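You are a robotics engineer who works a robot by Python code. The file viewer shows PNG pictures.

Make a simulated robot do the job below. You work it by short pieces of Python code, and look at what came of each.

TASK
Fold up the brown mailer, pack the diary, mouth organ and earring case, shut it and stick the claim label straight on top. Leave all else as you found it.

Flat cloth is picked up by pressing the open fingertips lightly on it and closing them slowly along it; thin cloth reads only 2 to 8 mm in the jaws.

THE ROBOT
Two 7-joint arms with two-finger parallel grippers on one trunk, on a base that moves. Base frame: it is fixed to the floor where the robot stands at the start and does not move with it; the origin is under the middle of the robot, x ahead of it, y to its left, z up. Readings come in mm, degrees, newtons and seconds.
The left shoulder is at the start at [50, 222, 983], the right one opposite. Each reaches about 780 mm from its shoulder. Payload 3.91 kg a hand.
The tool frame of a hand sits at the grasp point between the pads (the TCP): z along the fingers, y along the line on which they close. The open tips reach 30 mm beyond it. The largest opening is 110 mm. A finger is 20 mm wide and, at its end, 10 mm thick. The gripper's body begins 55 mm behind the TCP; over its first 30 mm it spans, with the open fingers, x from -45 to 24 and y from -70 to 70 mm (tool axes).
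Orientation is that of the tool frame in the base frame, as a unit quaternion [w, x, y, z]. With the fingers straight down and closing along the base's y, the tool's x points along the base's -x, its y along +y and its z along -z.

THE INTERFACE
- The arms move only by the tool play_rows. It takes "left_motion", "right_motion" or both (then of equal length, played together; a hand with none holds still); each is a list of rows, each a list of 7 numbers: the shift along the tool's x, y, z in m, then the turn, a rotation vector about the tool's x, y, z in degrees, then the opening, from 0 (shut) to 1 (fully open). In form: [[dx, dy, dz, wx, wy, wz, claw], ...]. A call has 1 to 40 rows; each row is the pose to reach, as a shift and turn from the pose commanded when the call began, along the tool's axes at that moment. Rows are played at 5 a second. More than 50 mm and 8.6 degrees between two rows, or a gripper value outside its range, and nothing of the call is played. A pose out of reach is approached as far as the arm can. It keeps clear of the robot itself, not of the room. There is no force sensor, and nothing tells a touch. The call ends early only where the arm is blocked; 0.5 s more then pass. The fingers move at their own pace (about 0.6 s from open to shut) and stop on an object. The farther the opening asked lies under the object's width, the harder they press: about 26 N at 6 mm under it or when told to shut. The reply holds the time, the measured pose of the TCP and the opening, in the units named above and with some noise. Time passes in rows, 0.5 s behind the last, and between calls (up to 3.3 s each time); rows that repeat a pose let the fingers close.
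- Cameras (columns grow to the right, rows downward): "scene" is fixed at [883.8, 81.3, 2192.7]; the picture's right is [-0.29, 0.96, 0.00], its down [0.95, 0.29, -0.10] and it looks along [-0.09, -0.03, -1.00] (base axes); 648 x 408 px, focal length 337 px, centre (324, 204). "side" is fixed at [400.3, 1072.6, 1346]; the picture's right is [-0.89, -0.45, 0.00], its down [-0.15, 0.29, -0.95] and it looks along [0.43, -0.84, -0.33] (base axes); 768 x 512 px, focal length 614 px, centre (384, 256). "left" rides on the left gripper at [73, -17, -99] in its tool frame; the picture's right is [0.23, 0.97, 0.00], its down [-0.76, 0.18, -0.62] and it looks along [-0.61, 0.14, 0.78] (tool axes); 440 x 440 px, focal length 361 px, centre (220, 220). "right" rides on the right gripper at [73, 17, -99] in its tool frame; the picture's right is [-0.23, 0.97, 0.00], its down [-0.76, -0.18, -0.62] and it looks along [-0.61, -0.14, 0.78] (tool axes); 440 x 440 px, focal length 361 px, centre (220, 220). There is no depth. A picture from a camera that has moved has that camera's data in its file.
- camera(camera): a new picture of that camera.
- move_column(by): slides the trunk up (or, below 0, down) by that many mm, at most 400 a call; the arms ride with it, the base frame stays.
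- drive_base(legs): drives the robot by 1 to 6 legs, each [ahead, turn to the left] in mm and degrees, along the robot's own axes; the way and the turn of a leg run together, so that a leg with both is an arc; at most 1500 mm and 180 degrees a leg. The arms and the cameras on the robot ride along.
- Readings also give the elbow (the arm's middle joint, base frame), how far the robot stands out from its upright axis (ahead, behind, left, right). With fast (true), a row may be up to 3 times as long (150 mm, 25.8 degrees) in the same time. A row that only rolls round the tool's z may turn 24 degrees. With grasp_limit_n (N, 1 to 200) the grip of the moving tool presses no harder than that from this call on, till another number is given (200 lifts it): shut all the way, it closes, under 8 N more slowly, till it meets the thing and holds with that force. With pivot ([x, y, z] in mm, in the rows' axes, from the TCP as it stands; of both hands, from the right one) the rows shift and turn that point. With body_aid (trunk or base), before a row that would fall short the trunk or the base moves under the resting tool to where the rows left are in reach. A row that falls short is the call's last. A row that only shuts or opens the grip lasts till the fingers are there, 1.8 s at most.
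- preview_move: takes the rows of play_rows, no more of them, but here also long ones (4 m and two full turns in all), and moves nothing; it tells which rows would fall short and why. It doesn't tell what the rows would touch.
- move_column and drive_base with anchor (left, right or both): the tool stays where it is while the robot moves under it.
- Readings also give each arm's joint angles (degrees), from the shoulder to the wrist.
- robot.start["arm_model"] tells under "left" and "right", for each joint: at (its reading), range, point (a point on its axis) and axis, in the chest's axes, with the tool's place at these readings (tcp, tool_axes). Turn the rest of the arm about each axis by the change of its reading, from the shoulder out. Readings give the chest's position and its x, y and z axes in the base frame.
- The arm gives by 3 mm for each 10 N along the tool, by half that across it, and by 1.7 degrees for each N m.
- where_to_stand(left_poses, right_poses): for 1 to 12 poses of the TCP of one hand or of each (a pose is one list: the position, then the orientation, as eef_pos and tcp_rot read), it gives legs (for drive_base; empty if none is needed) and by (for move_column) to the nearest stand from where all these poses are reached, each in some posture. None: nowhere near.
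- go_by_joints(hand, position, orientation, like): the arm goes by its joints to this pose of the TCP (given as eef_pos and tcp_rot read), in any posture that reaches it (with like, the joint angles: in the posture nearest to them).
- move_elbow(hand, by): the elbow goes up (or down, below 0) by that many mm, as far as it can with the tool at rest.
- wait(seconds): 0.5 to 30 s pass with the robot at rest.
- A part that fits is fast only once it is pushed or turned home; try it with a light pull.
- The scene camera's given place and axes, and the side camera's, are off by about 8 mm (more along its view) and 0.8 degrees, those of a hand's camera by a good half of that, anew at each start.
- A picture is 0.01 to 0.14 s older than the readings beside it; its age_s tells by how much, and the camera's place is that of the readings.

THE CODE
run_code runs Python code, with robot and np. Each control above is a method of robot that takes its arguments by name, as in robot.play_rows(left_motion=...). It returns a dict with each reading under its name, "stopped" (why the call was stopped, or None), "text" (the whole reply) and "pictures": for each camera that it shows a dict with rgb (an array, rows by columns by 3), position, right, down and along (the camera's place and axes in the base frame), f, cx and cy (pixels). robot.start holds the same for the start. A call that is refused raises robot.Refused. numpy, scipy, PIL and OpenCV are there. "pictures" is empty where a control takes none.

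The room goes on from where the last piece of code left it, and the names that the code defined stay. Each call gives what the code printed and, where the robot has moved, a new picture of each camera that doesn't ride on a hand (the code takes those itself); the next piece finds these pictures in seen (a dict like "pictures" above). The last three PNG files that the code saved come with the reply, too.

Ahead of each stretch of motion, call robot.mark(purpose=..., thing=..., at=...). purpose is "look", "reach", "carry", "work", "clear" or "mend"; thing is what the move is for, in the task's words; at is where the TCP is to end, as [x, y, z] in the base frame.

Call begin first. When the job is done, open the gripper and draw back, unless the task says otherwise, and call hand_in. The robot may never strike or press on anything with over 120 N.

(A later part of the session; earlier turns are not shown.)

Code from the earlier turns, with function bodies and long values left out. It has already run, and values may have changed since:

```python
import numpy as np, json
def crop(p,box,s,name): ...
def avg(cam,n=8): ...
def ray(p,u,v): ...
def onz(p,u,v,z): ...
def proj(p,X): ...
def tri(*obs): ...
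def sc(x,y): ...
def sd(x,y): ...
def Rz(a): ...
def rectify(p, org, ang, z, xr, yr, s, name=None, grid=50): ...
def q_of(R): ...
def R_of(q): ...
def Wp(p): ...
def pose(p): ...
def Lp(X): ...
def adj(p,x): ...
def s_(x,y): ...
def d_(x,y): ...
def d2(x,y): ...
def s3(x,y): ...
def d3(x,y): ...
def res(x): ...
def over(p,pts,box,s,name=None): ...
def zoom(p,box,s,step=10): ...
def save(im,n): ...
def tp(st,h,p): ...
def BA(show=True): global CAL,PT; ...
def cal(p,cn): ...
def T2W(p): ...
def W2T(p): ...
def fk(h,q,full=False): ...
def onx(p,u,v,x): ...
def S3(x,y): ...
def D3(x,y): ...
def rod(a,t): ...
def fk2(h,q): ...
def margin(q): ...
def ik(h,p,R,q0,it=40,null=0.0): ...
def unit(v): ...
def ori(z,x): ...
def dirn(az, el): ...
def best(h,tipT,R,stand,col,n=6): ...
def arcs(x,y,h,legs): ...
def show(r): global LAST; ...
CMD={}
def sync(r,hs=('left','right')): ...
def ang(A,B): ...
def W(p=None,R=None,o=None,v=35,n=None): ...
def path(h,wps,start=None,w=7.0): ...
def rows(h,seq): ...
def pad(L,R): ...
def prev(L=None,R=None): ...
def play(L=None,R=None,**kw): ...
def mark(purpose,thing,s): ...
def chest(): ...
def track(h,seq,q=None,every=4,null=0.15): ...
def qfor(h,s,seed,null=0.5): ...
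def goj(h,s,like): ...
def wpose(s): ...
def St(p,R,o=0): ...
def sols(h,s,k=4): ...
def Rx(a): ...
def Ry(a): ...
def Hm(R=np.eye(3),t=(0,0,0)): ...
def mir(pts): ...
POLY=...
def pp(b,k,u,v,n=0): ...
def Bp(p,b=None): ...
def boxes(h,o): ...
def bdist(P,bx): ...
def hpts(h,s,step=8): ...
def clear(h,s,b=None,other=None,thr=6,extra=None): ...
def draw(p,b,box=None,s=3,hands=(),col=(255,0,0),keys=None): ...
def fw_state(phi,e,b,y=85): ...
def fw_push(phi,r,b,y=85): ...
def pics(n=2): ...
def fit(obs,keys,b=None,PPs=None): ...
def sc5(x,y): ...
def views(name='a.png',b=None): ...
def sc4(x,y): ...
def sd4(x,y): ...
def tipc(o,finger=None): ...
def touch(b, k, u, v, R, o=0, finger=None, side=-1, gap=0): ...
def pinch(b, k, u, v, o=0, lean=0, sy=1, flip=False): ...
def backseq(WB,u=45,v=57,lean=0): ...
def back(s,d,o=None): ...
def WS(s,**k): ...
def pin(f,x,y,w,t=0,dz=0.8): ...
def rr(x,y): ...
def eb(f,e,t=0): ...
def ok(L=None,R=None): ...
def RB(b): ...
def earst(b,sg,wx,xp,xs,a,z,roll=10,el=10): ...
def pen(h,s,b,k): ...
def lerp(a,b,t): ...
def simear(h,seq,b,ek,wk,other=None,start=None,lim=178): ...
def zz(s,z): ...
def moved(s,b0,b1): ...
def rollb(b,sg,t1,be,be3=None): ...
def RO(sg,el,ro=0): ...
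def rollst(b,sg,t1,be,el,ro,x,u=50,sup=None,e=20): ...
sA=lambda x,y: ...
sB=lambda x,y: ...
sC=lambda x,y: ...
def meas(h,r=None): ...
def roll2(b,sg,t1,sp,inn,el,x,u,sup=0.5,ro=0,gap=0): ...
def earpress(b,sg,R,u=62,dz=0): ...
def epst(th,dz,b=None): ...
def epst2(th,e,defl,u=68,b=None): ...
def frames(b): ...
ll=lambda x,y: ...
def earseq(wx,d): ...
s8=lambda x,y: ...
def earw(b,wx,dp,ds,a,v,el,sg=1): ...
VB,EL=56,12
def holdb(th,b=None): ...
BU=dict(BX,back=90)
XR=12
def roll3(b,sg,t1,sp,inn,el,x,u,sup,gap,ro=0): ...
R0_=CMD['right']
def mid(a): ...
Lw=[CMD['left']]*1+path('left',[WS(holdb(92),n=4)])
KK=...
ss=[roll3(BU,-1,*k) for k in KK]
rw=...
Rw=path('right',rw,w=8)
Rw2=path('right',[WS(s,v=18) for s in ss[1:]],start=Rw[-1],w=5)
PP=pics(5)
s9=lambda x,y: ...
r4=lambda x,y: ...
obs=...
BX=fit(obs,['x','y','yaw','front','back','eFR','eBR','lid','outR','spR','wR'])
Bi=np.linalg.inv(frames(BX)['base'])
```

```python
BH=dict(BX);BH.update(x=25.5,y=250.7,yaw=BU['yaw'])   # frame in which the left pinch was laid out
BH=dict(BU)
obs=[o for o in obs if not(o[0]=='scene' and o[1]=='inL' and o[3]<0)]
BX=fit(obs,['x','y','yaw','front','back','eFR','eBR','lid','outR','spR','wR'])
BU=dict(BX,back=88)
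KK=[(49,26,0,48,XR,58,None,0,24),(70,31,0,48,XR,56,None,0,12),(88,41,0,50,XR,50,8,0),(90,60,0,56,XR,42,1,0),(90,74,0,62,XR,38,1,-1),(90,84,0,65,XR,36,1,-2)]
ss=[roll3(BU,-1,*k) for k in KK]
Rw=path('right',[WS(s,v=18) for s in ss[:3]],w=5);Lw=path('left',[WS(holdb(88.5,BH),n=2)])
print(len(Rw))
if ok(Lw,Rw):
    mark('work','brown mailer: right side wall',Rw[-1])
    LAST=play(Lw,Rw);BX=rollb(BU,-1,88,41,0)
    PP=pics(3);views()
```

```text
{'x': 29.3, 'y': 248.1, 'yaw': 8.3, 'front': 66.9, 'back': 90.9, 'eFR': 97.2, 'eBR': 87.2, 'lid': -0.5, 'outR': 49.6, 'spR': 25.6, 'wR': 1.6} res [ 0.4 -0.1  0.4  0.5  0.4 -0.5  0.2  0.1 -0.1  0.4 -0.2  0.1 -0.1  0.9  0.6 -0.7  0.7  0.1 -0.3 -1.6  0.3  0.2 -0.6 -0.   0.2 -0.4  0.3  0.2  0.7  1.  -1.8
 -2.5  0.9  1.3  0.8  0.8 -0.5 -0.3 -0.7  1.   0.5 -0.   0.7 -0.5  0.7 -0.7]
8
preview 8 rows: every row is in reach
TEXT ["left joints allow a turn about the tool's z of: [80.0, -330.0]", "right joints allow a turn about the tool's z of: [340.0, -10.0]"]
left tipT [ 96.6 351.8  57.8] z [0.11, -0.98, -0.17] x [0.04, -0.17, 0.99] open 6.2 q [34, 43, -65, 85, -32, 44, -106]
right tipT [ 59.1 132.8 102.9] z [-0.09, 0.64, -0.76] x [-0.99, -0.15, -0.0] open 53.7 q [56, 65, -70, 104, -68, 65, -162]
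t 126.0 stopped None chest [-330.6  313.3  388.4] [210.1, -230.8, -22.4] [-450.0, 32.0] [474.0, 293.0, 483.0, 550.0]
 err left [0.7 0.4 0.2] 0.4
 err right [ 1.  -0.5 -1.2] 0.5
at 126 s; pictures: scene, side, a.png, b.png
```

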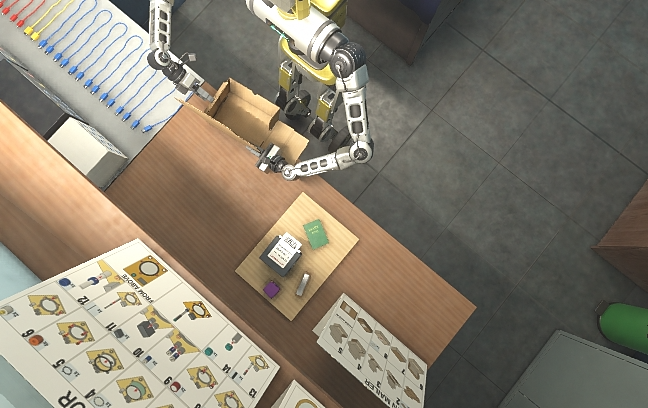

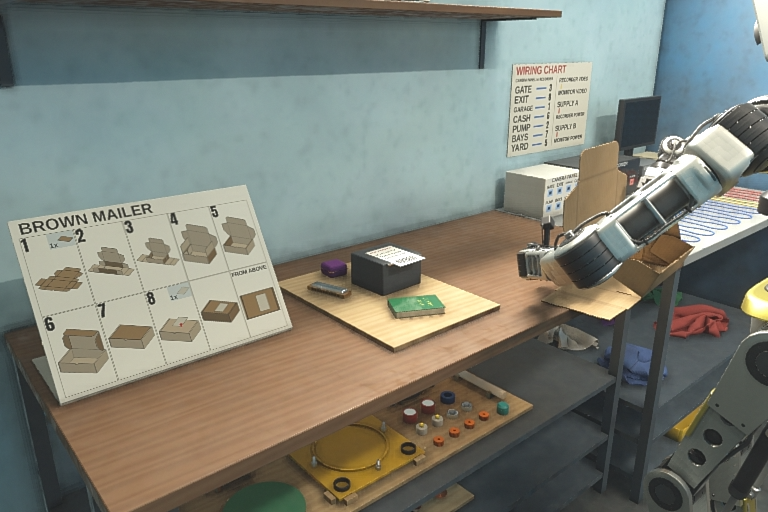

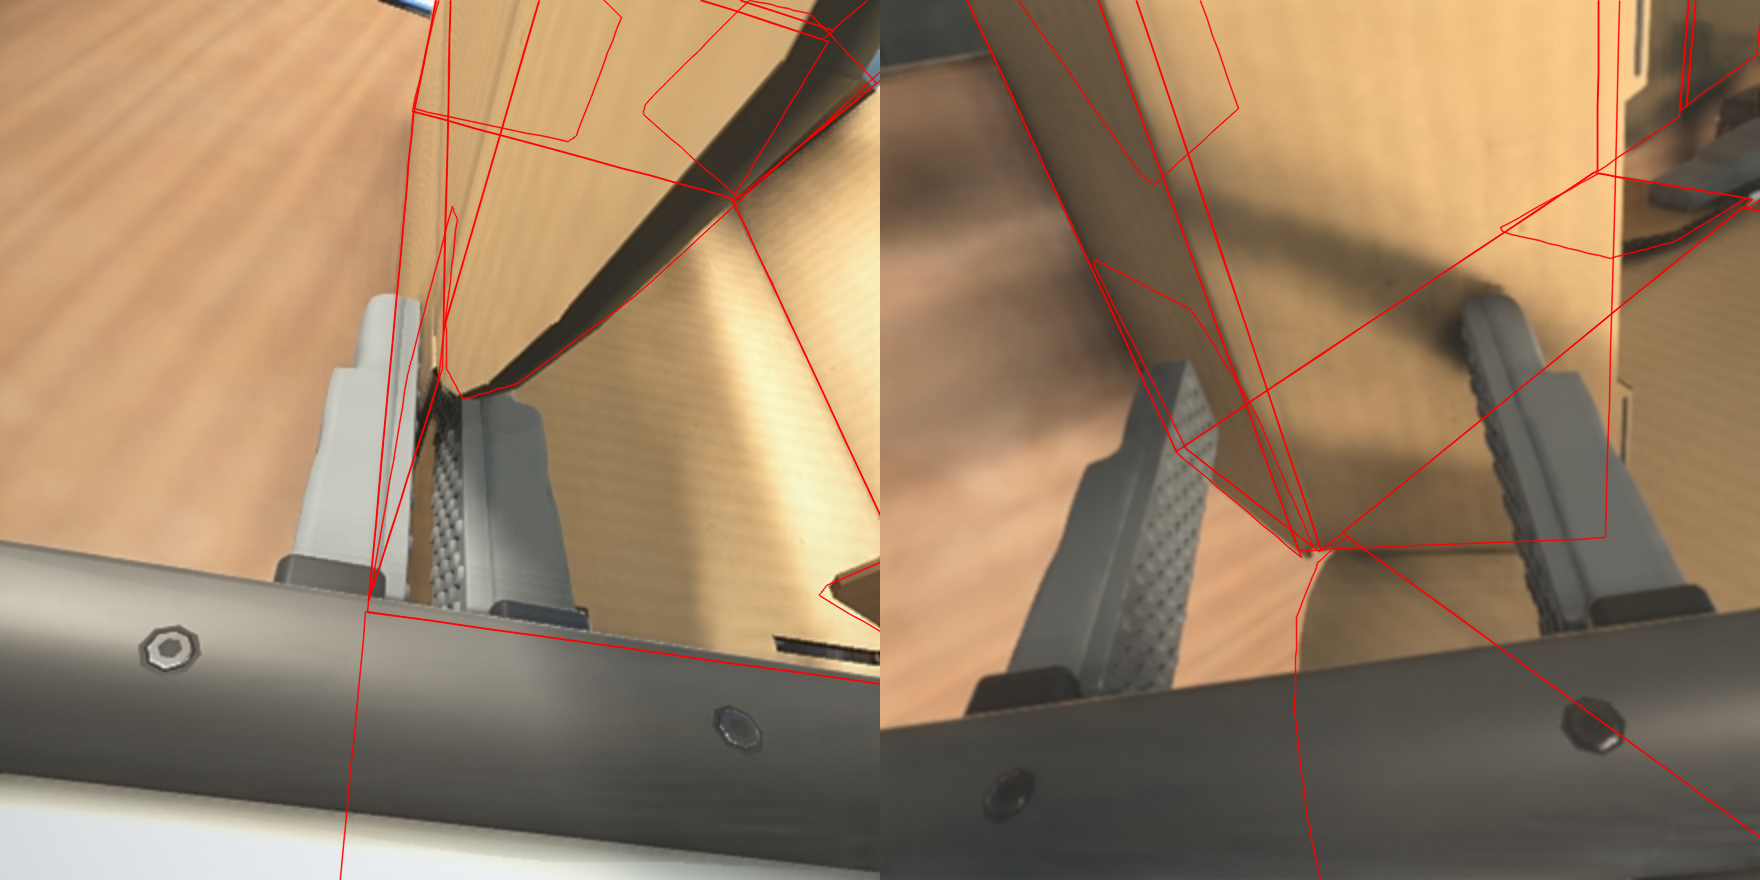

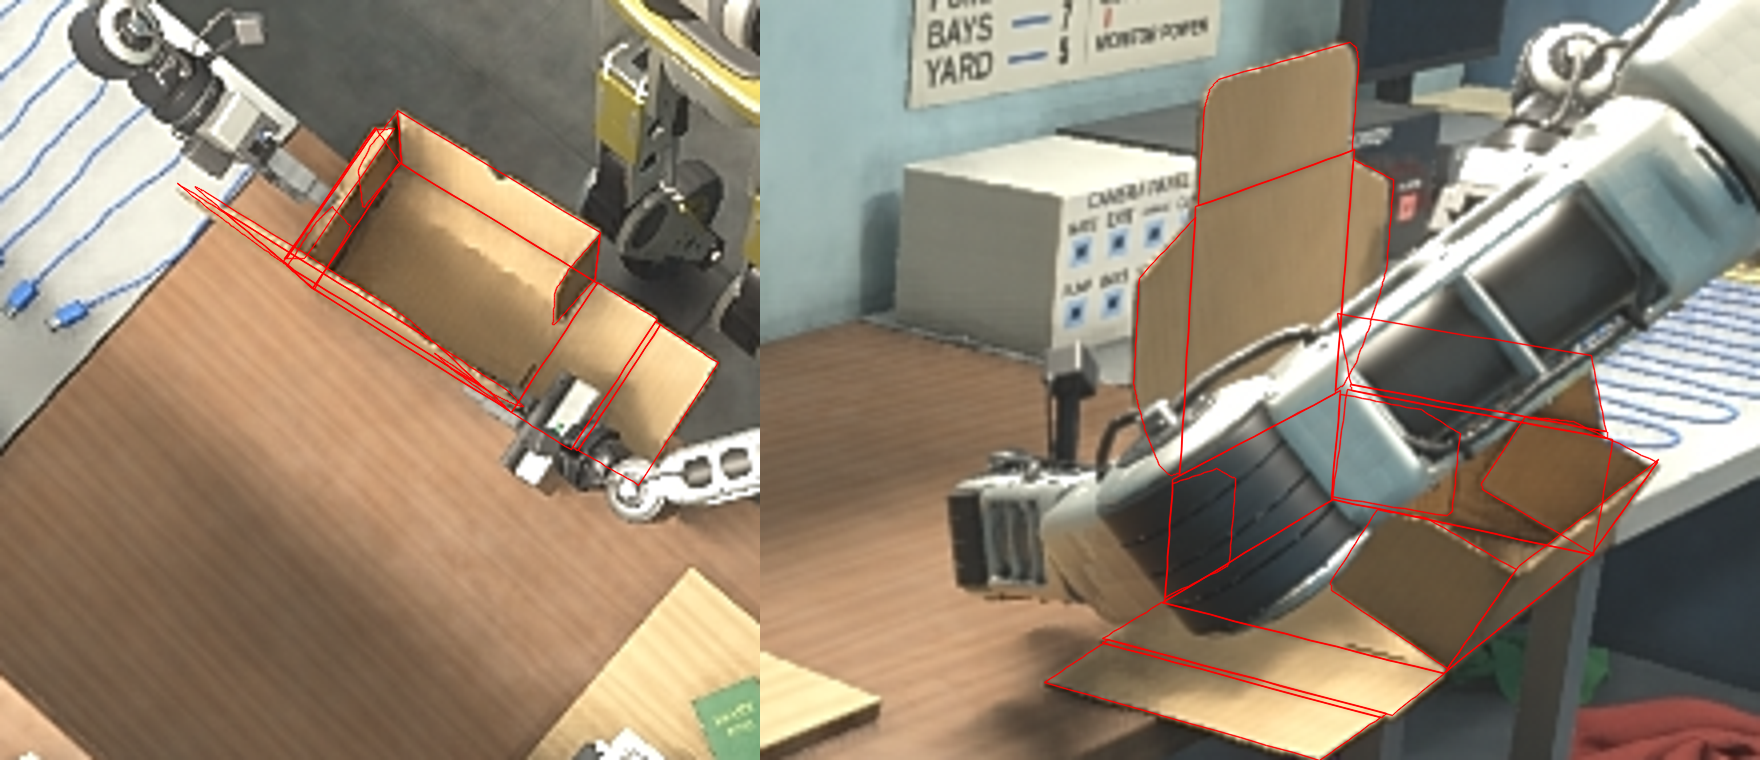

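```python
Rw=path('right',[WS(s,v=12) for s in ss[3:]],w=5)
print(len(Rw))
if ok(None,Rw):
    mark('work','brown mailer: right inner wall',Rw[-1])
    LAST=play(None,Rw);BX=dict(rollb(BU,-1,90,82,0),eFR=135)
    PP=pics(3);views()
```

```text
5
preview 5 rows: every row is in reach
TEXT ["right joints allow a turn about the tool's z of: [310.0, -20.0]"]
left tipT [ 96.6 351.8  57.8] z [0.11, -0.98, -0.17] x [0.04, -0.16, 0.99] open 6.2 q [34, 43, -65, 85, -32, 44, -106]
right tipT [ 59.2 143.9  79.8] z [-0.06, 0.44, -0.9] x [-0.99, -0.14, -0.01] open 47.3 q [61, 60, -75, 109, -86, 68, -145]
t 127.5 stopped None chest [-331.3  313.4  388.3] [210.1, -230.8, -22.4] [-450.0, 32.0] [473.0, 293.0, 483.0, 536.0]
 err right [2.6 0.5 8.3] 1.5
at 128 s; pictures: scene, side, a.png, b.png
```

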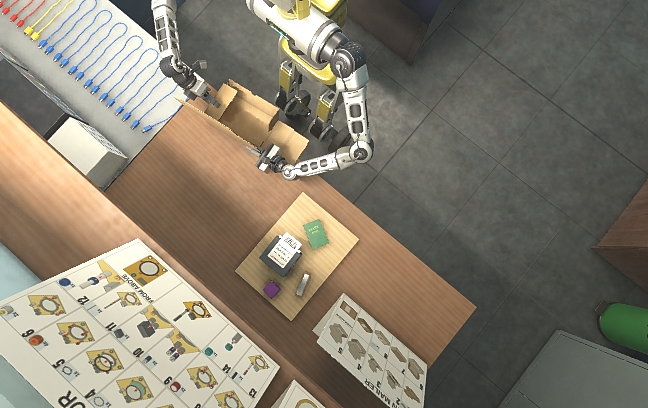

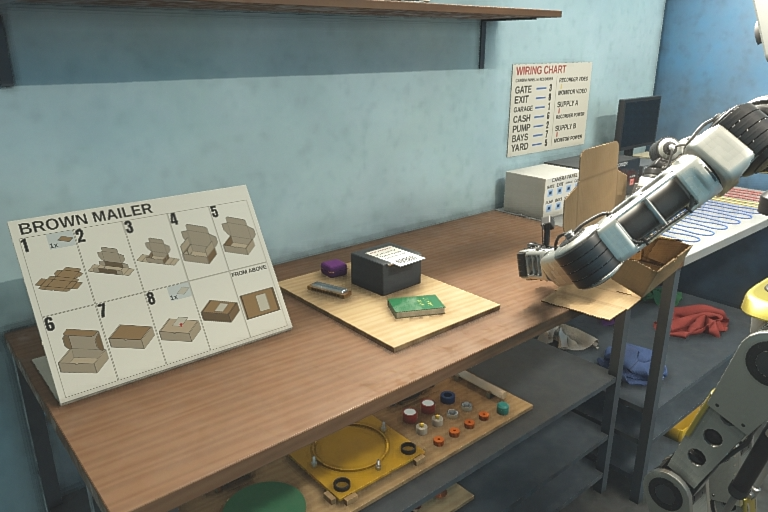

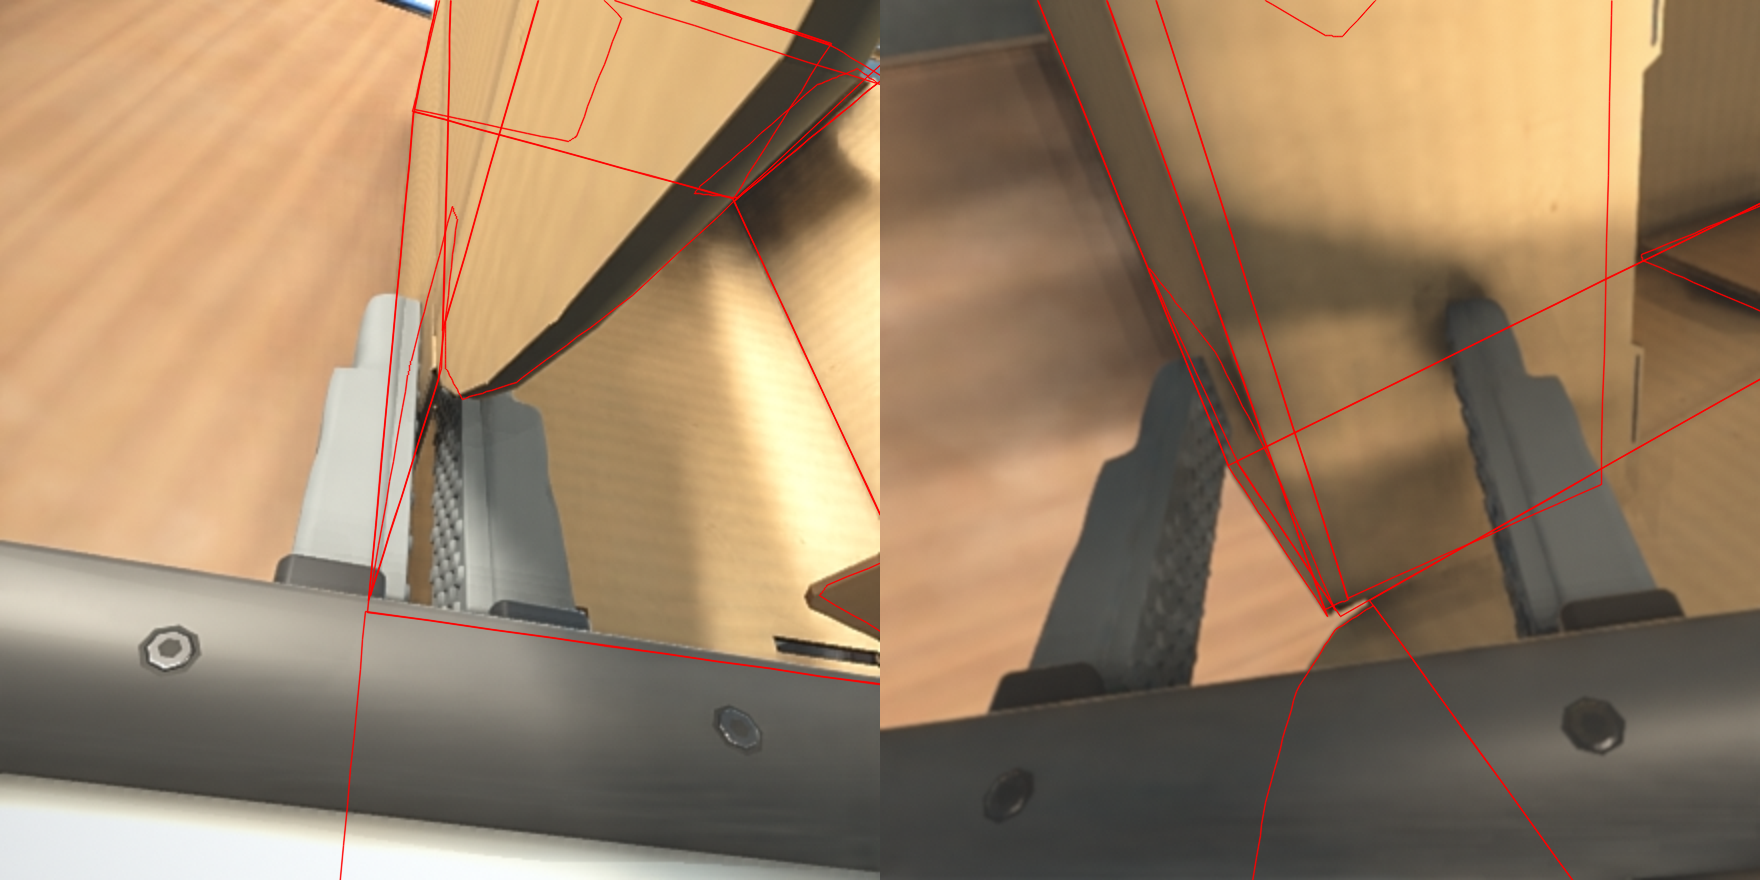

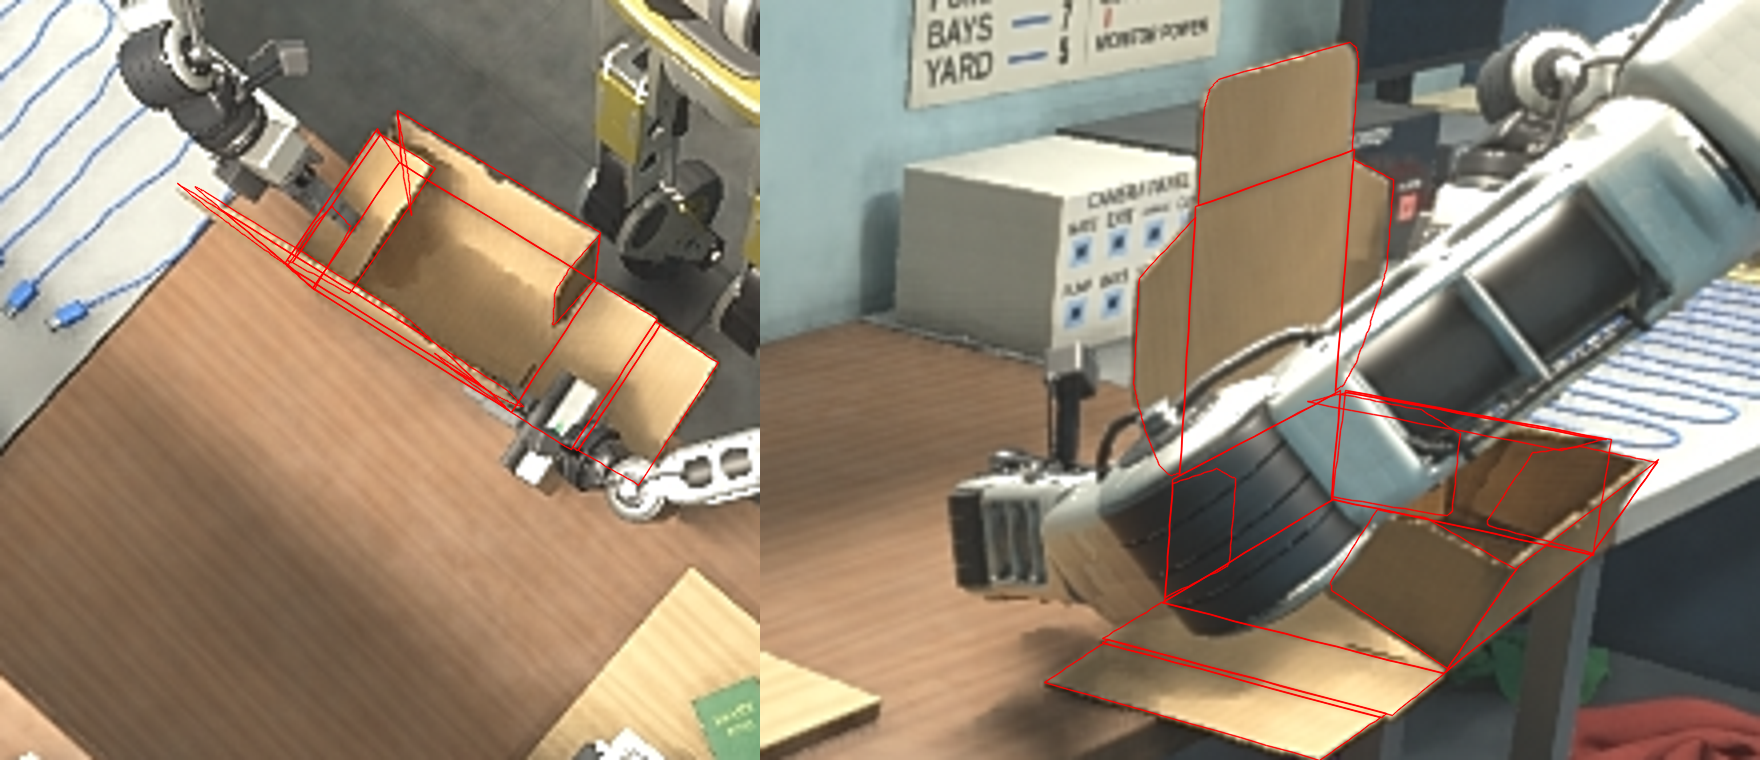

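```python
PP=pics(5)
save(draw(PP['scene'],None,(190,70,310,170),11),'b.png');save(draw(PP['side'],None,(600,215,700,310),11),'c.png')
```

```text
at 128 s; pictures: b.png, c.png
```

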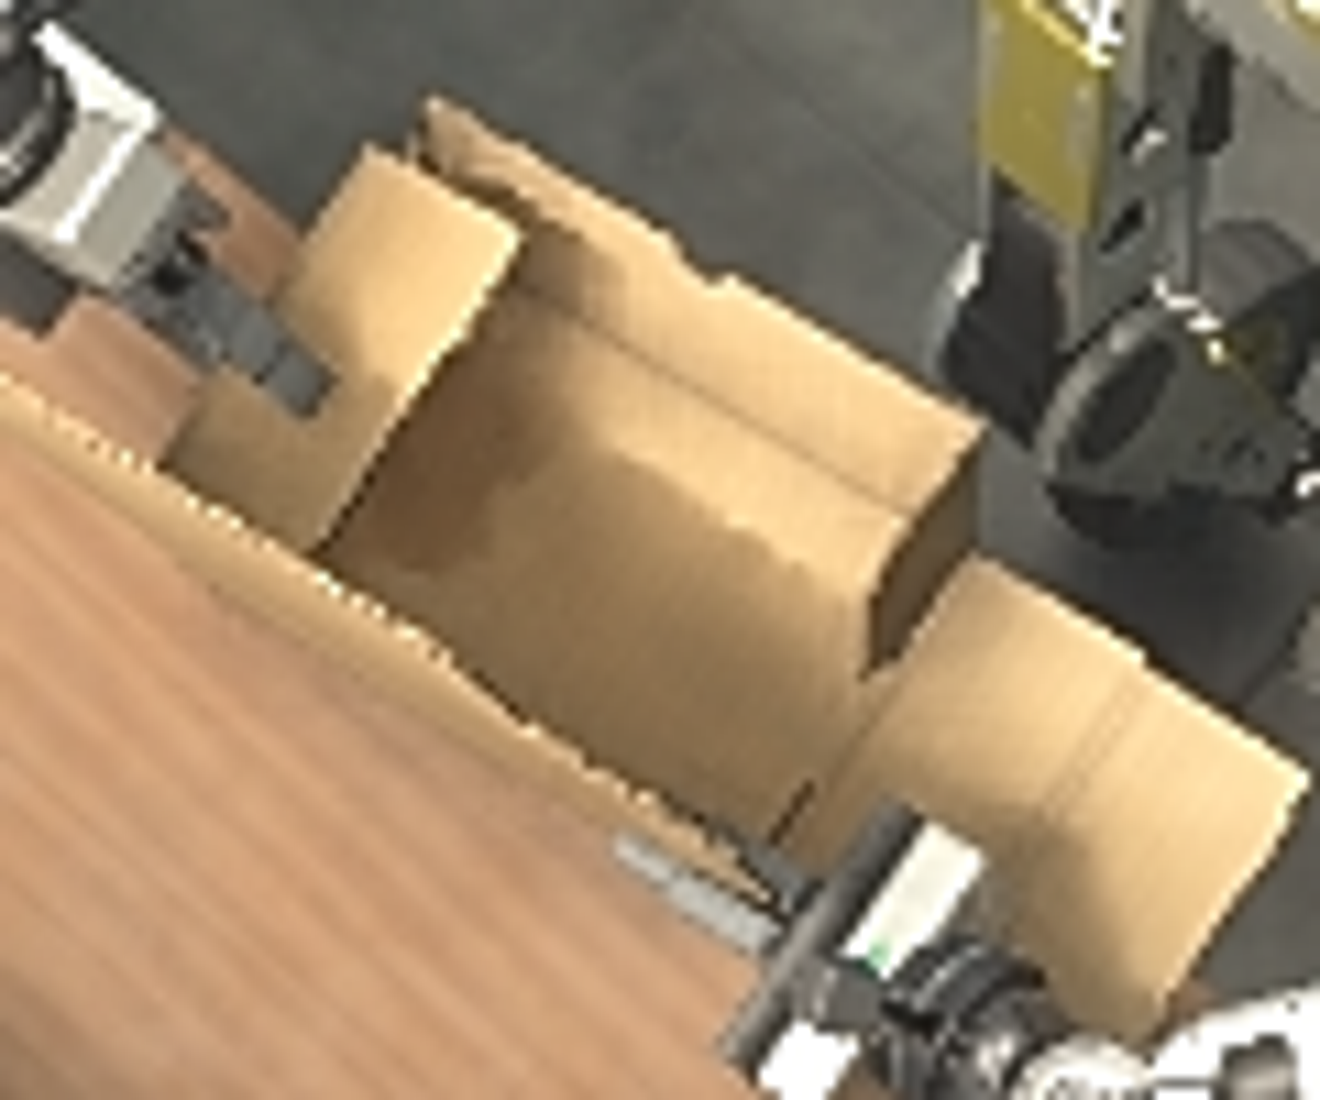

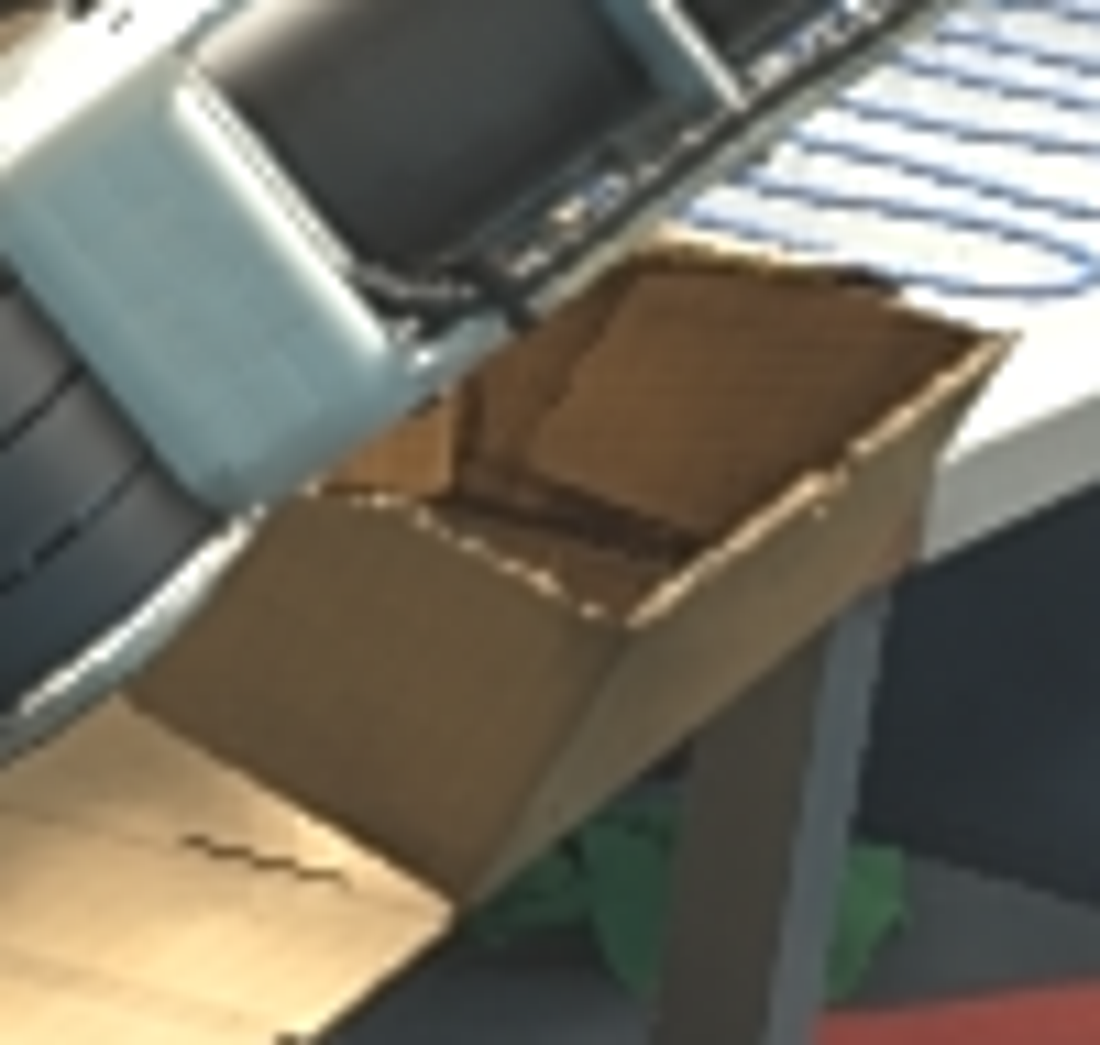

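```python
sA=lambda x,y:(190+x/11,70+y/11);sB=lambda x,y:(600+x/11,215+y/11)
obs=[('scene','front',75,123.5,*sA(432,97)),('scene','front',75,-123.5,*sA(985,422)),('side','front',75,123.5,*sB(1018,330)),('side','front',75,-123.5,*sB(625,622)),('side','eFR',77,-6,*sB(528,442)),('side','eFR',77,-58,*sB(632,278)),('scene','inR',73.5,-76.5,*sA(525,235)),('side','inR',73.5,-76.5,*sB(775,262)),('right','inR',76,27,*rr(1643,348)),('right','inR',76,-27,*rr(1662,55)),('side','eFL',77,6,*sB(125,685))]
BX=fit(obs,['front','eFR','spR','eFL'],dict(BX,eFR=118,spR=77))
def holdf(th,o=0,d=0,b=None):
    s=pinch(dict(b or BX,front=th),'front',44,-22,o,lean=-38,sy=1)
    if s['R'][2,0]<0: s=pinch(dict(b or BX,front=th),'front',44,-22,o,lean=-38,sy=-1)
    return back(s,d)
rel=[earw(dict(BH,back=88),1,*k,VB-2,10) for k in ((24,10,-24),(38,14,8),(36,14,42))]
f0=holdf(BX['front'],30,62);f1=holdf(BX['front'],26,0)
print(f0['p'],f0['R'])
Lw=path('left',[WS(rel[0],n=2),WS(rel[1],v=25),WS(rel[2],v=35),W(Bp([25,175,105]),lerp(rel[2],f0,0.3)['R'],35,v=45),W(Bp([-60,110,120]),lerp(rel[2],f0,0.75)['R'],30,v=45),WS(f0,v=40)],w=8)
B4=dict(BX,back=85,eBL=92)
for s in Lw[3:]: print(s['p'],round(s['o']),clear('left',s,B4,CMD['right'],thr=10))
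L2=path('left',[WS(f1,v=25),WS(holdf(BX['front']),n=2),WS(holdf(92),n=5)],start=Lw[-1])
print(clear('left',L2[-1],dict(B4,front=92),CMD['right'],thr=10))
track('left',Lw+L2);ok(Lw+L2)
```

```text
{'front': 70.4, 'eFR': 116.5, 'spR': 74.1, 'eFL': 88.8} res [-0.7 -0.5 -0.3  0.7  0.1 -1.2  0.4 -1.3  0.5  1.   1.  -1.5  0.1 -0.7  0.7 -0.5 -0.1 -1.5 -0.7  4.6 -0.  -0. ]
[-91.3 291.4  91.1] [[-0.1 -0.9  0.3]
 [-0.8 -0.1 -0.6]
 [ 0.6 -0.3 -0.7]]
[ 80.9 389.9  58. ] 52 tip+/eBL:10
[ 77.7 423.8  58. ] 50 
[ 58.2 424.7  81.1] 42 
[ 43.5 424.8  94.8] 39 
[ 28.9 424.9 108.6] 35 
[  3.8 411.1 116.4] 33 
[-21.4 380.2 121.7] 32 
[-45.9 348.4 123.6] 30 
[-69.1 320.6 113.5] 30 
[-91.3 291.4  91.1] 30 
tip+/front:-0 tip-/front:-0 fin+/front:-0 fin-/front:-0 motor/front:8
  left 3 [  30.   49.  -62.   87.  -30.   47. -108.] m 57 e 0.0
  left 7 [ 34.  70. -66. 115. -42.  31. -94.] m 29 e 0.0
  left 10 [  49.   62.  -84.  144. -143.   40.    4.] m 0 e 9.8
  left 11 [  43.   50.  -84.  144. -156.   59.   10.] m 0 e 42.5
  left 12 [  38.   36.  -89.  144. -164.   74.   13.] m 0 e 26.6
  left 13 [  37.   33.  -89.  139. -164.   71.   13.] m 0 e 30.8
  left 14 [  37.   31.  -90.  135. -164.   69.   12.] m 0 e 35.7
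  left 15 [  37.   30.  -90.  133. -164.   68.   12.] m 0 e 37.3
  left 16 [  37.   30.  -90.  133. -164.   68.   12.] m 0 e 37.3
  left 17 [  37.   30.  -90.  133. -164.   68.   12.] m 0 e 37.3
  left 18 [  37.   30.  -89.  132. -164.   67.   12.] m 0 e 25.9
  left 19 [  38.   31.  -88.  132. -163.   66.   11.] m 1 e 0.0
  left 22 [  44.   33.  -82.  125. -133.   58.    6.] m 19 e 0.0
preview 23 rows: left hand would fall short: row 11, 12, 13, 14, 15, 16, 17, 18, 19 (row 11: joint 4 at its end (1 is at the shoulder); short by 5.0 mm and 1.0 degrees; another posture of the arm reaches the last pose; with body_aid the robot looks for a place from which the rows are in reach)
at 128 s; pictures: scene, side
```

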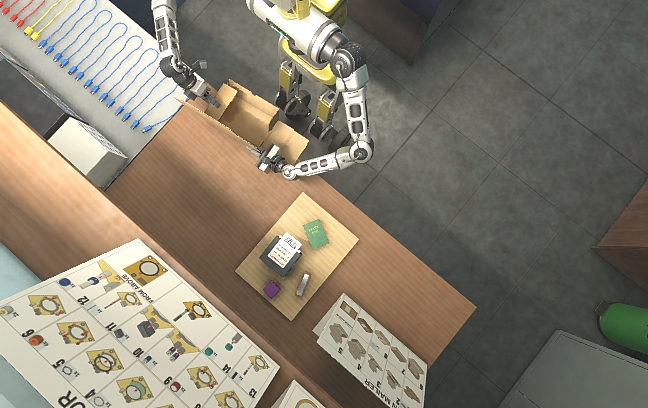

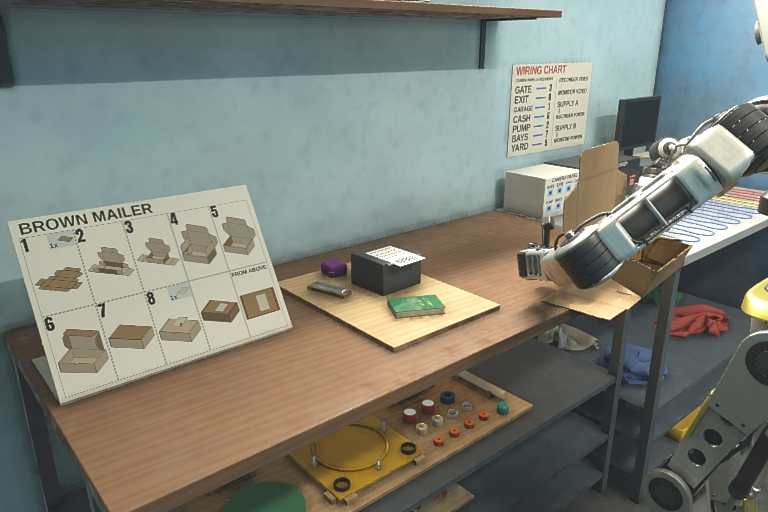

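```python
def holdf(th,b=None):
    s=earw(dict(b or BX,front=th),-1,3.6,1.1,-34,50,10);s['o']=0;return s
sf=[earw(BX,-1,*k,50,10) for k in ((46,14,24),(48,14,2),(46,12,-24),(30,6,-34),(14,3,-34))]
Lw=path('left',[WS(rel[0],n=2),WS(rel[1],v=25),WS(earw(dict(BH,back=88),1,40,10,32,VB-2,10),v=30),W(Bp([0,163,58]),lerp(rel[2],sf[0],0.5)['R'],55,v=45),WS(sf[0],v=40)],w=8)
for s in Lw[3:]: print(s['p'],round(s['o']),clear('left',s,B4,CMD['right'],thr=10))
L2=path('left',[WS(s,v=18) for s in sf[1:]]+[WS(holdf(BX['front']),n=2),WS(holdf(BX['front']),n=2),WS(holdf(92),n=5)],start=Lw[-1])
track('left',Lw+L2)
if ok(Lw+L2):
    mark('reach','brown mailer: front wall',Lw[-1])
    LAST=play(Lw);BX=B4
    PP=pics(3);views()
```

```text
[ 80.9 389.9  58. ] 52 tip+/eBL:10
[ 75.  413.4  58.1] 50 
[ 45.7 412.2  59.9] 52 
[  5.9 409.5  61.6] 55 
[-23.6 404.   61.1] 57 
[-50.7 394.5  59.3] 58 
[-74.7 382.1  56.1] 60 
  left 3 [  30.   49.  -62.   87.  -30.   47. -108.] m 57 e 0.0
  left 7 [   7.   61.  -52.  109.  -27.   36. -133.] m 35 e 0.0
  left 11 [  -3.   57.  -50.  117.  -35.   27. -139.] m 27 e 0.0
  left 15 [  -1.   52.  -55.  117.  -44.   22. -133.] m 27 e 0.0
  left 19 [  -3.   51.  -53.  117.  -47.   22. -132.] m 27 e 0.0
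  left 23 [   4.   52.  -57.  115.  -44.   24. -116.] m 29 e 0.0
  left 24 [   7.   52.  -59.  114.  -43.   25. -109.] m 30 e 0.0
preview 25 rows: every row is in reach
TEXT ["left joints allow a turn about the tool's z of: [60.0, -360.0]"]
left tipT [-75.5 382.3  56.3] z [0.2, -0.97, -0.16] x [-0.3, -0.22, 0.93] open 59.5 q [-4, 61, -50, 116, -27, 29, -148]
right tipT [ 58.7 143.8  79.8] z [-0.06, 0.44, -0.9] x [-0.99, -0.15, -0.01] open 47.3 q [60, 59, -76, 109, -86, 68, -145]
t 130.6 stopped None chest [-330.9  314.3  390.3] [210.1, -230.8, -22.4] [-450.0, 32.0] [452.0, 293.0, 548.0, 535.0]
 err left [-0.8  0.2  0.2] 0.1
at 131 s; pictures: scene, side, a.png, b.png
```

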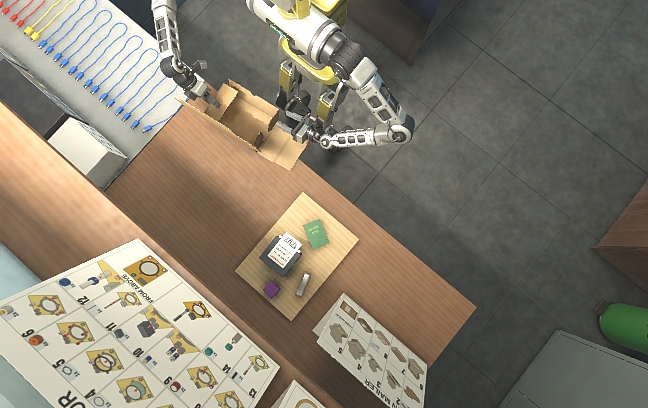

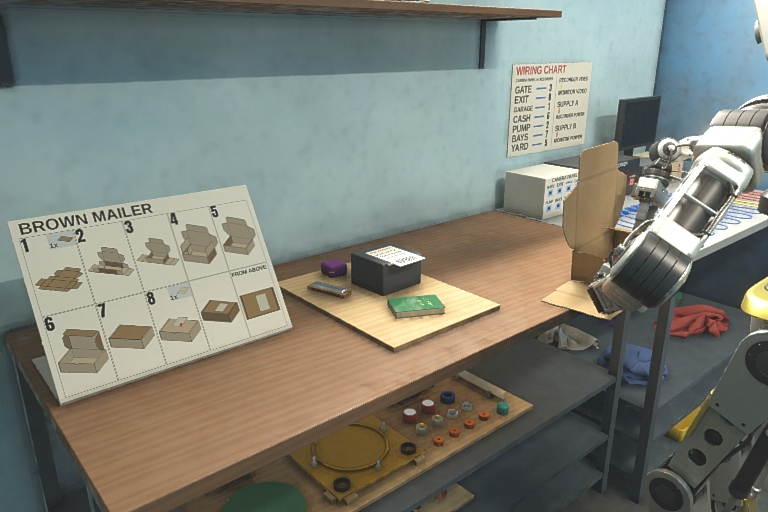

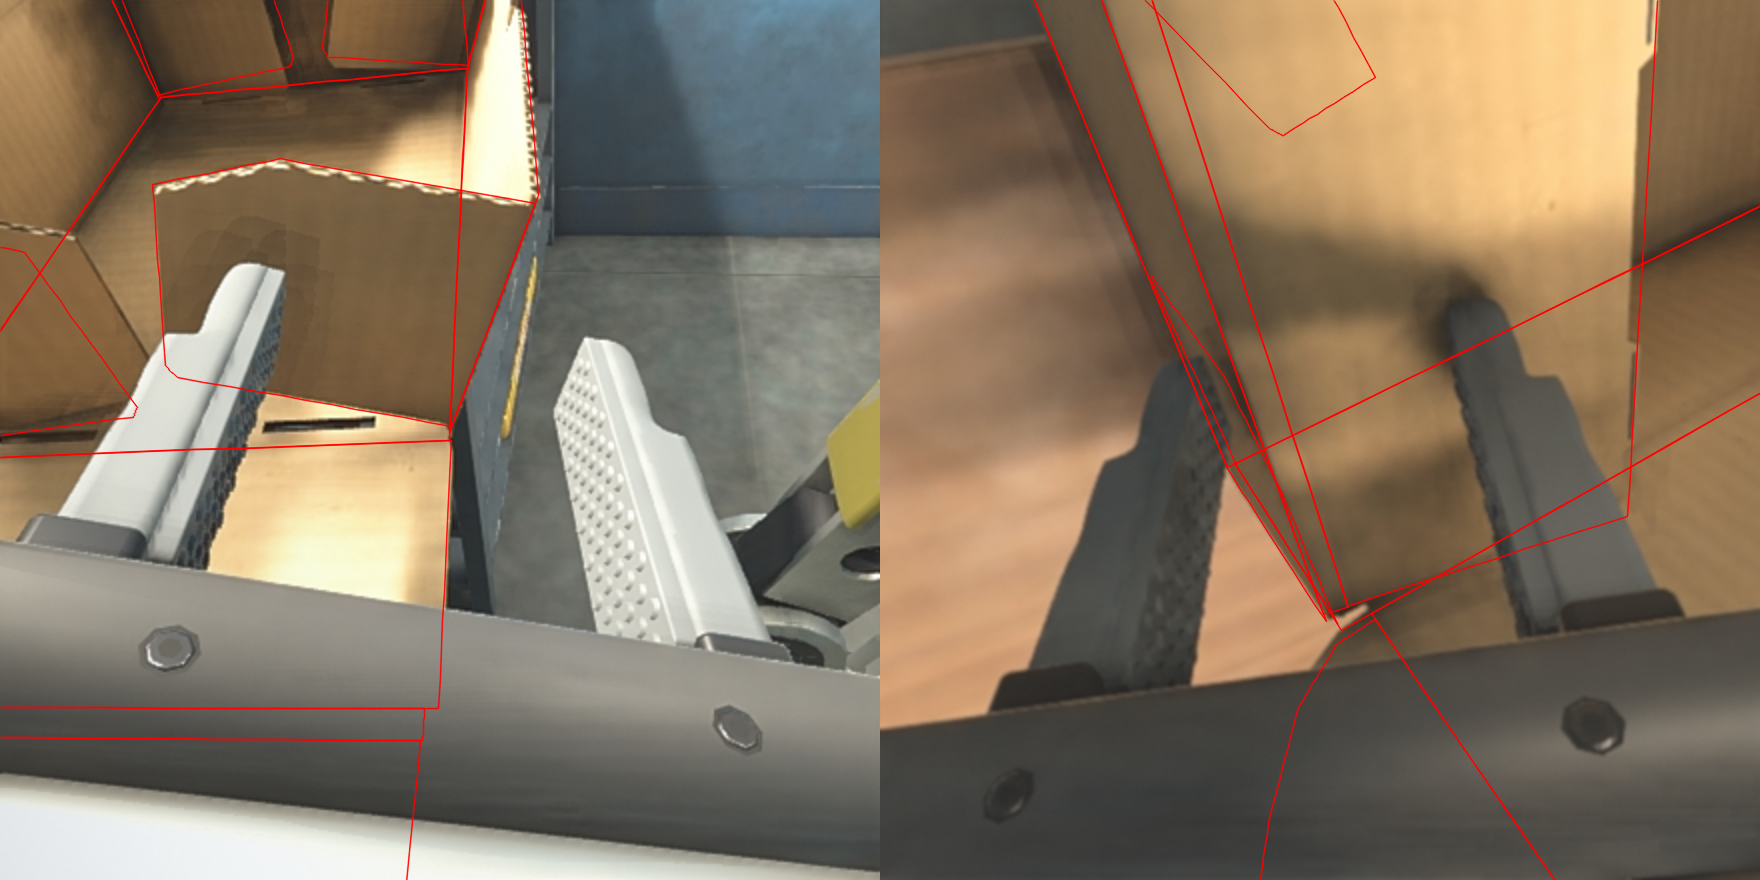

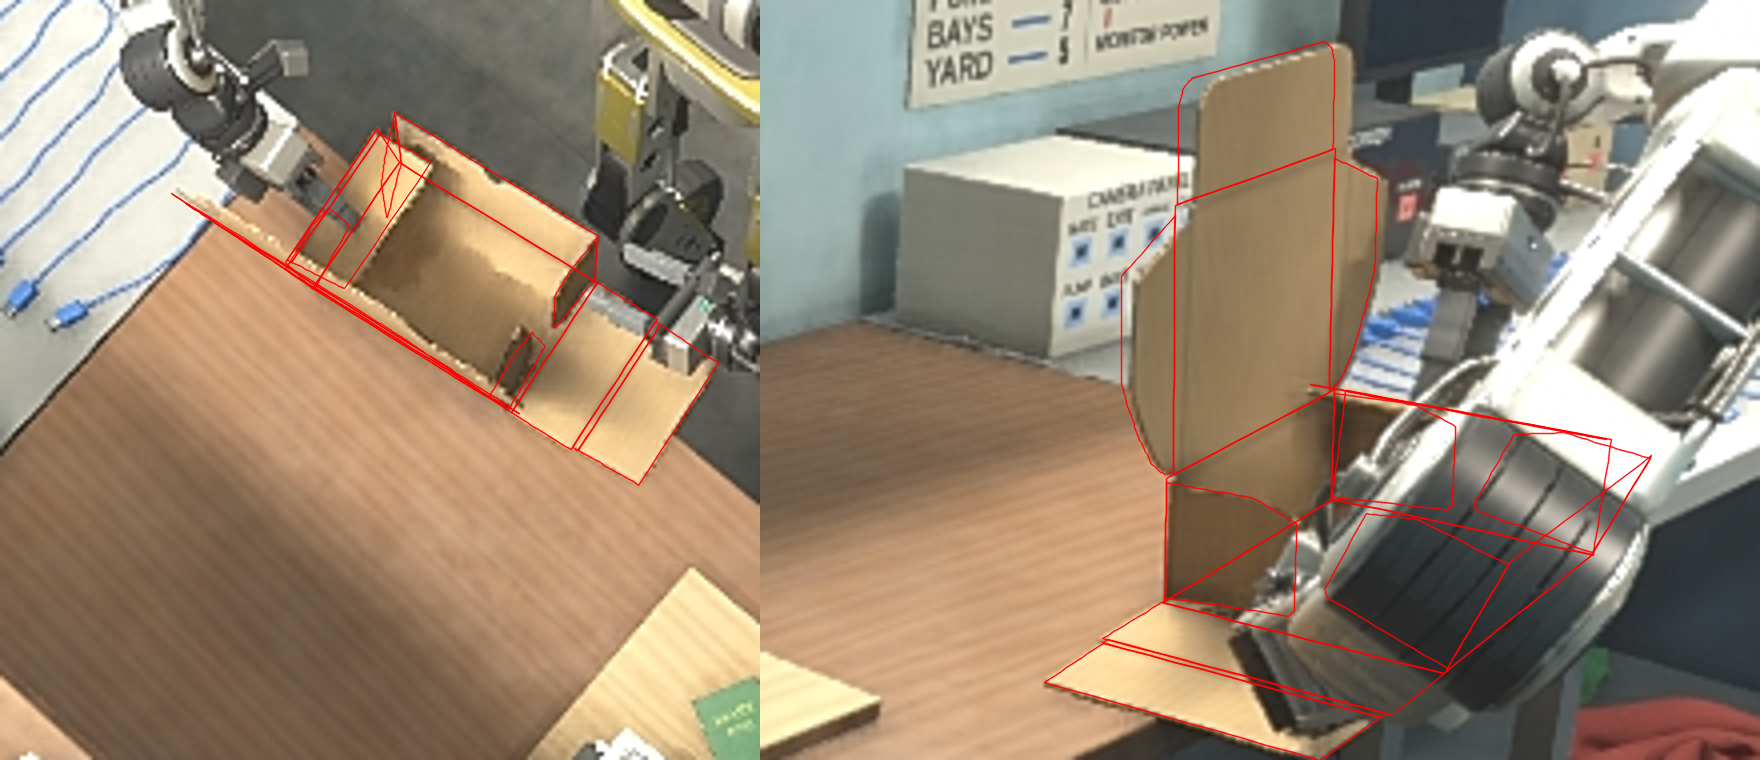

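```python
BX.update(back=87.7,eBL=101)
BF=dict(BX)
L2=path('left',[WS(s,v=18) for s in sf[1:]]+[WS(holdf(BX['front']),n=2),WS(holdf(BX['front']),n=2),WS(holdf(92),n=5)])
if ok(L2):
    mark('work','brown mailer: front wall',L2[-1])
    LAST=play(L2);BX.update(front=90,eFL=176,eFR=97,spR=82)
    PP=pics(3);views()
```

```text
preview 15 rows: every row is in reach
TEXT ["left joints allow a turn about the tool's z of: [80.0, -360.0]"]
left tipT [-60.9 326.6  53.7] z [0.15, -0.97, -0.17] x [0.06, -0.16, 0.99] open 6.3 q [15, 54, -69, 114, -27, 22, -122]
right tipT [ 57.9 142.5  73.3] z [-0.06, 0.43, -0.9] x [-0.99, -0.14, -0.0] open 46.6 q [60, 59, -76, 109, -87, 68, -145]
t 134.0 stopped None chest [-331.   313.6  390.3] [210.1, -230.8, -22.4] [-450.0, 32.0] [452.0, 293.0, 522.0, 534.0]
 err left [0.8 1.3 0.2] 0.9
at 134 s; pictures: scene, side, a.png, b.png
```

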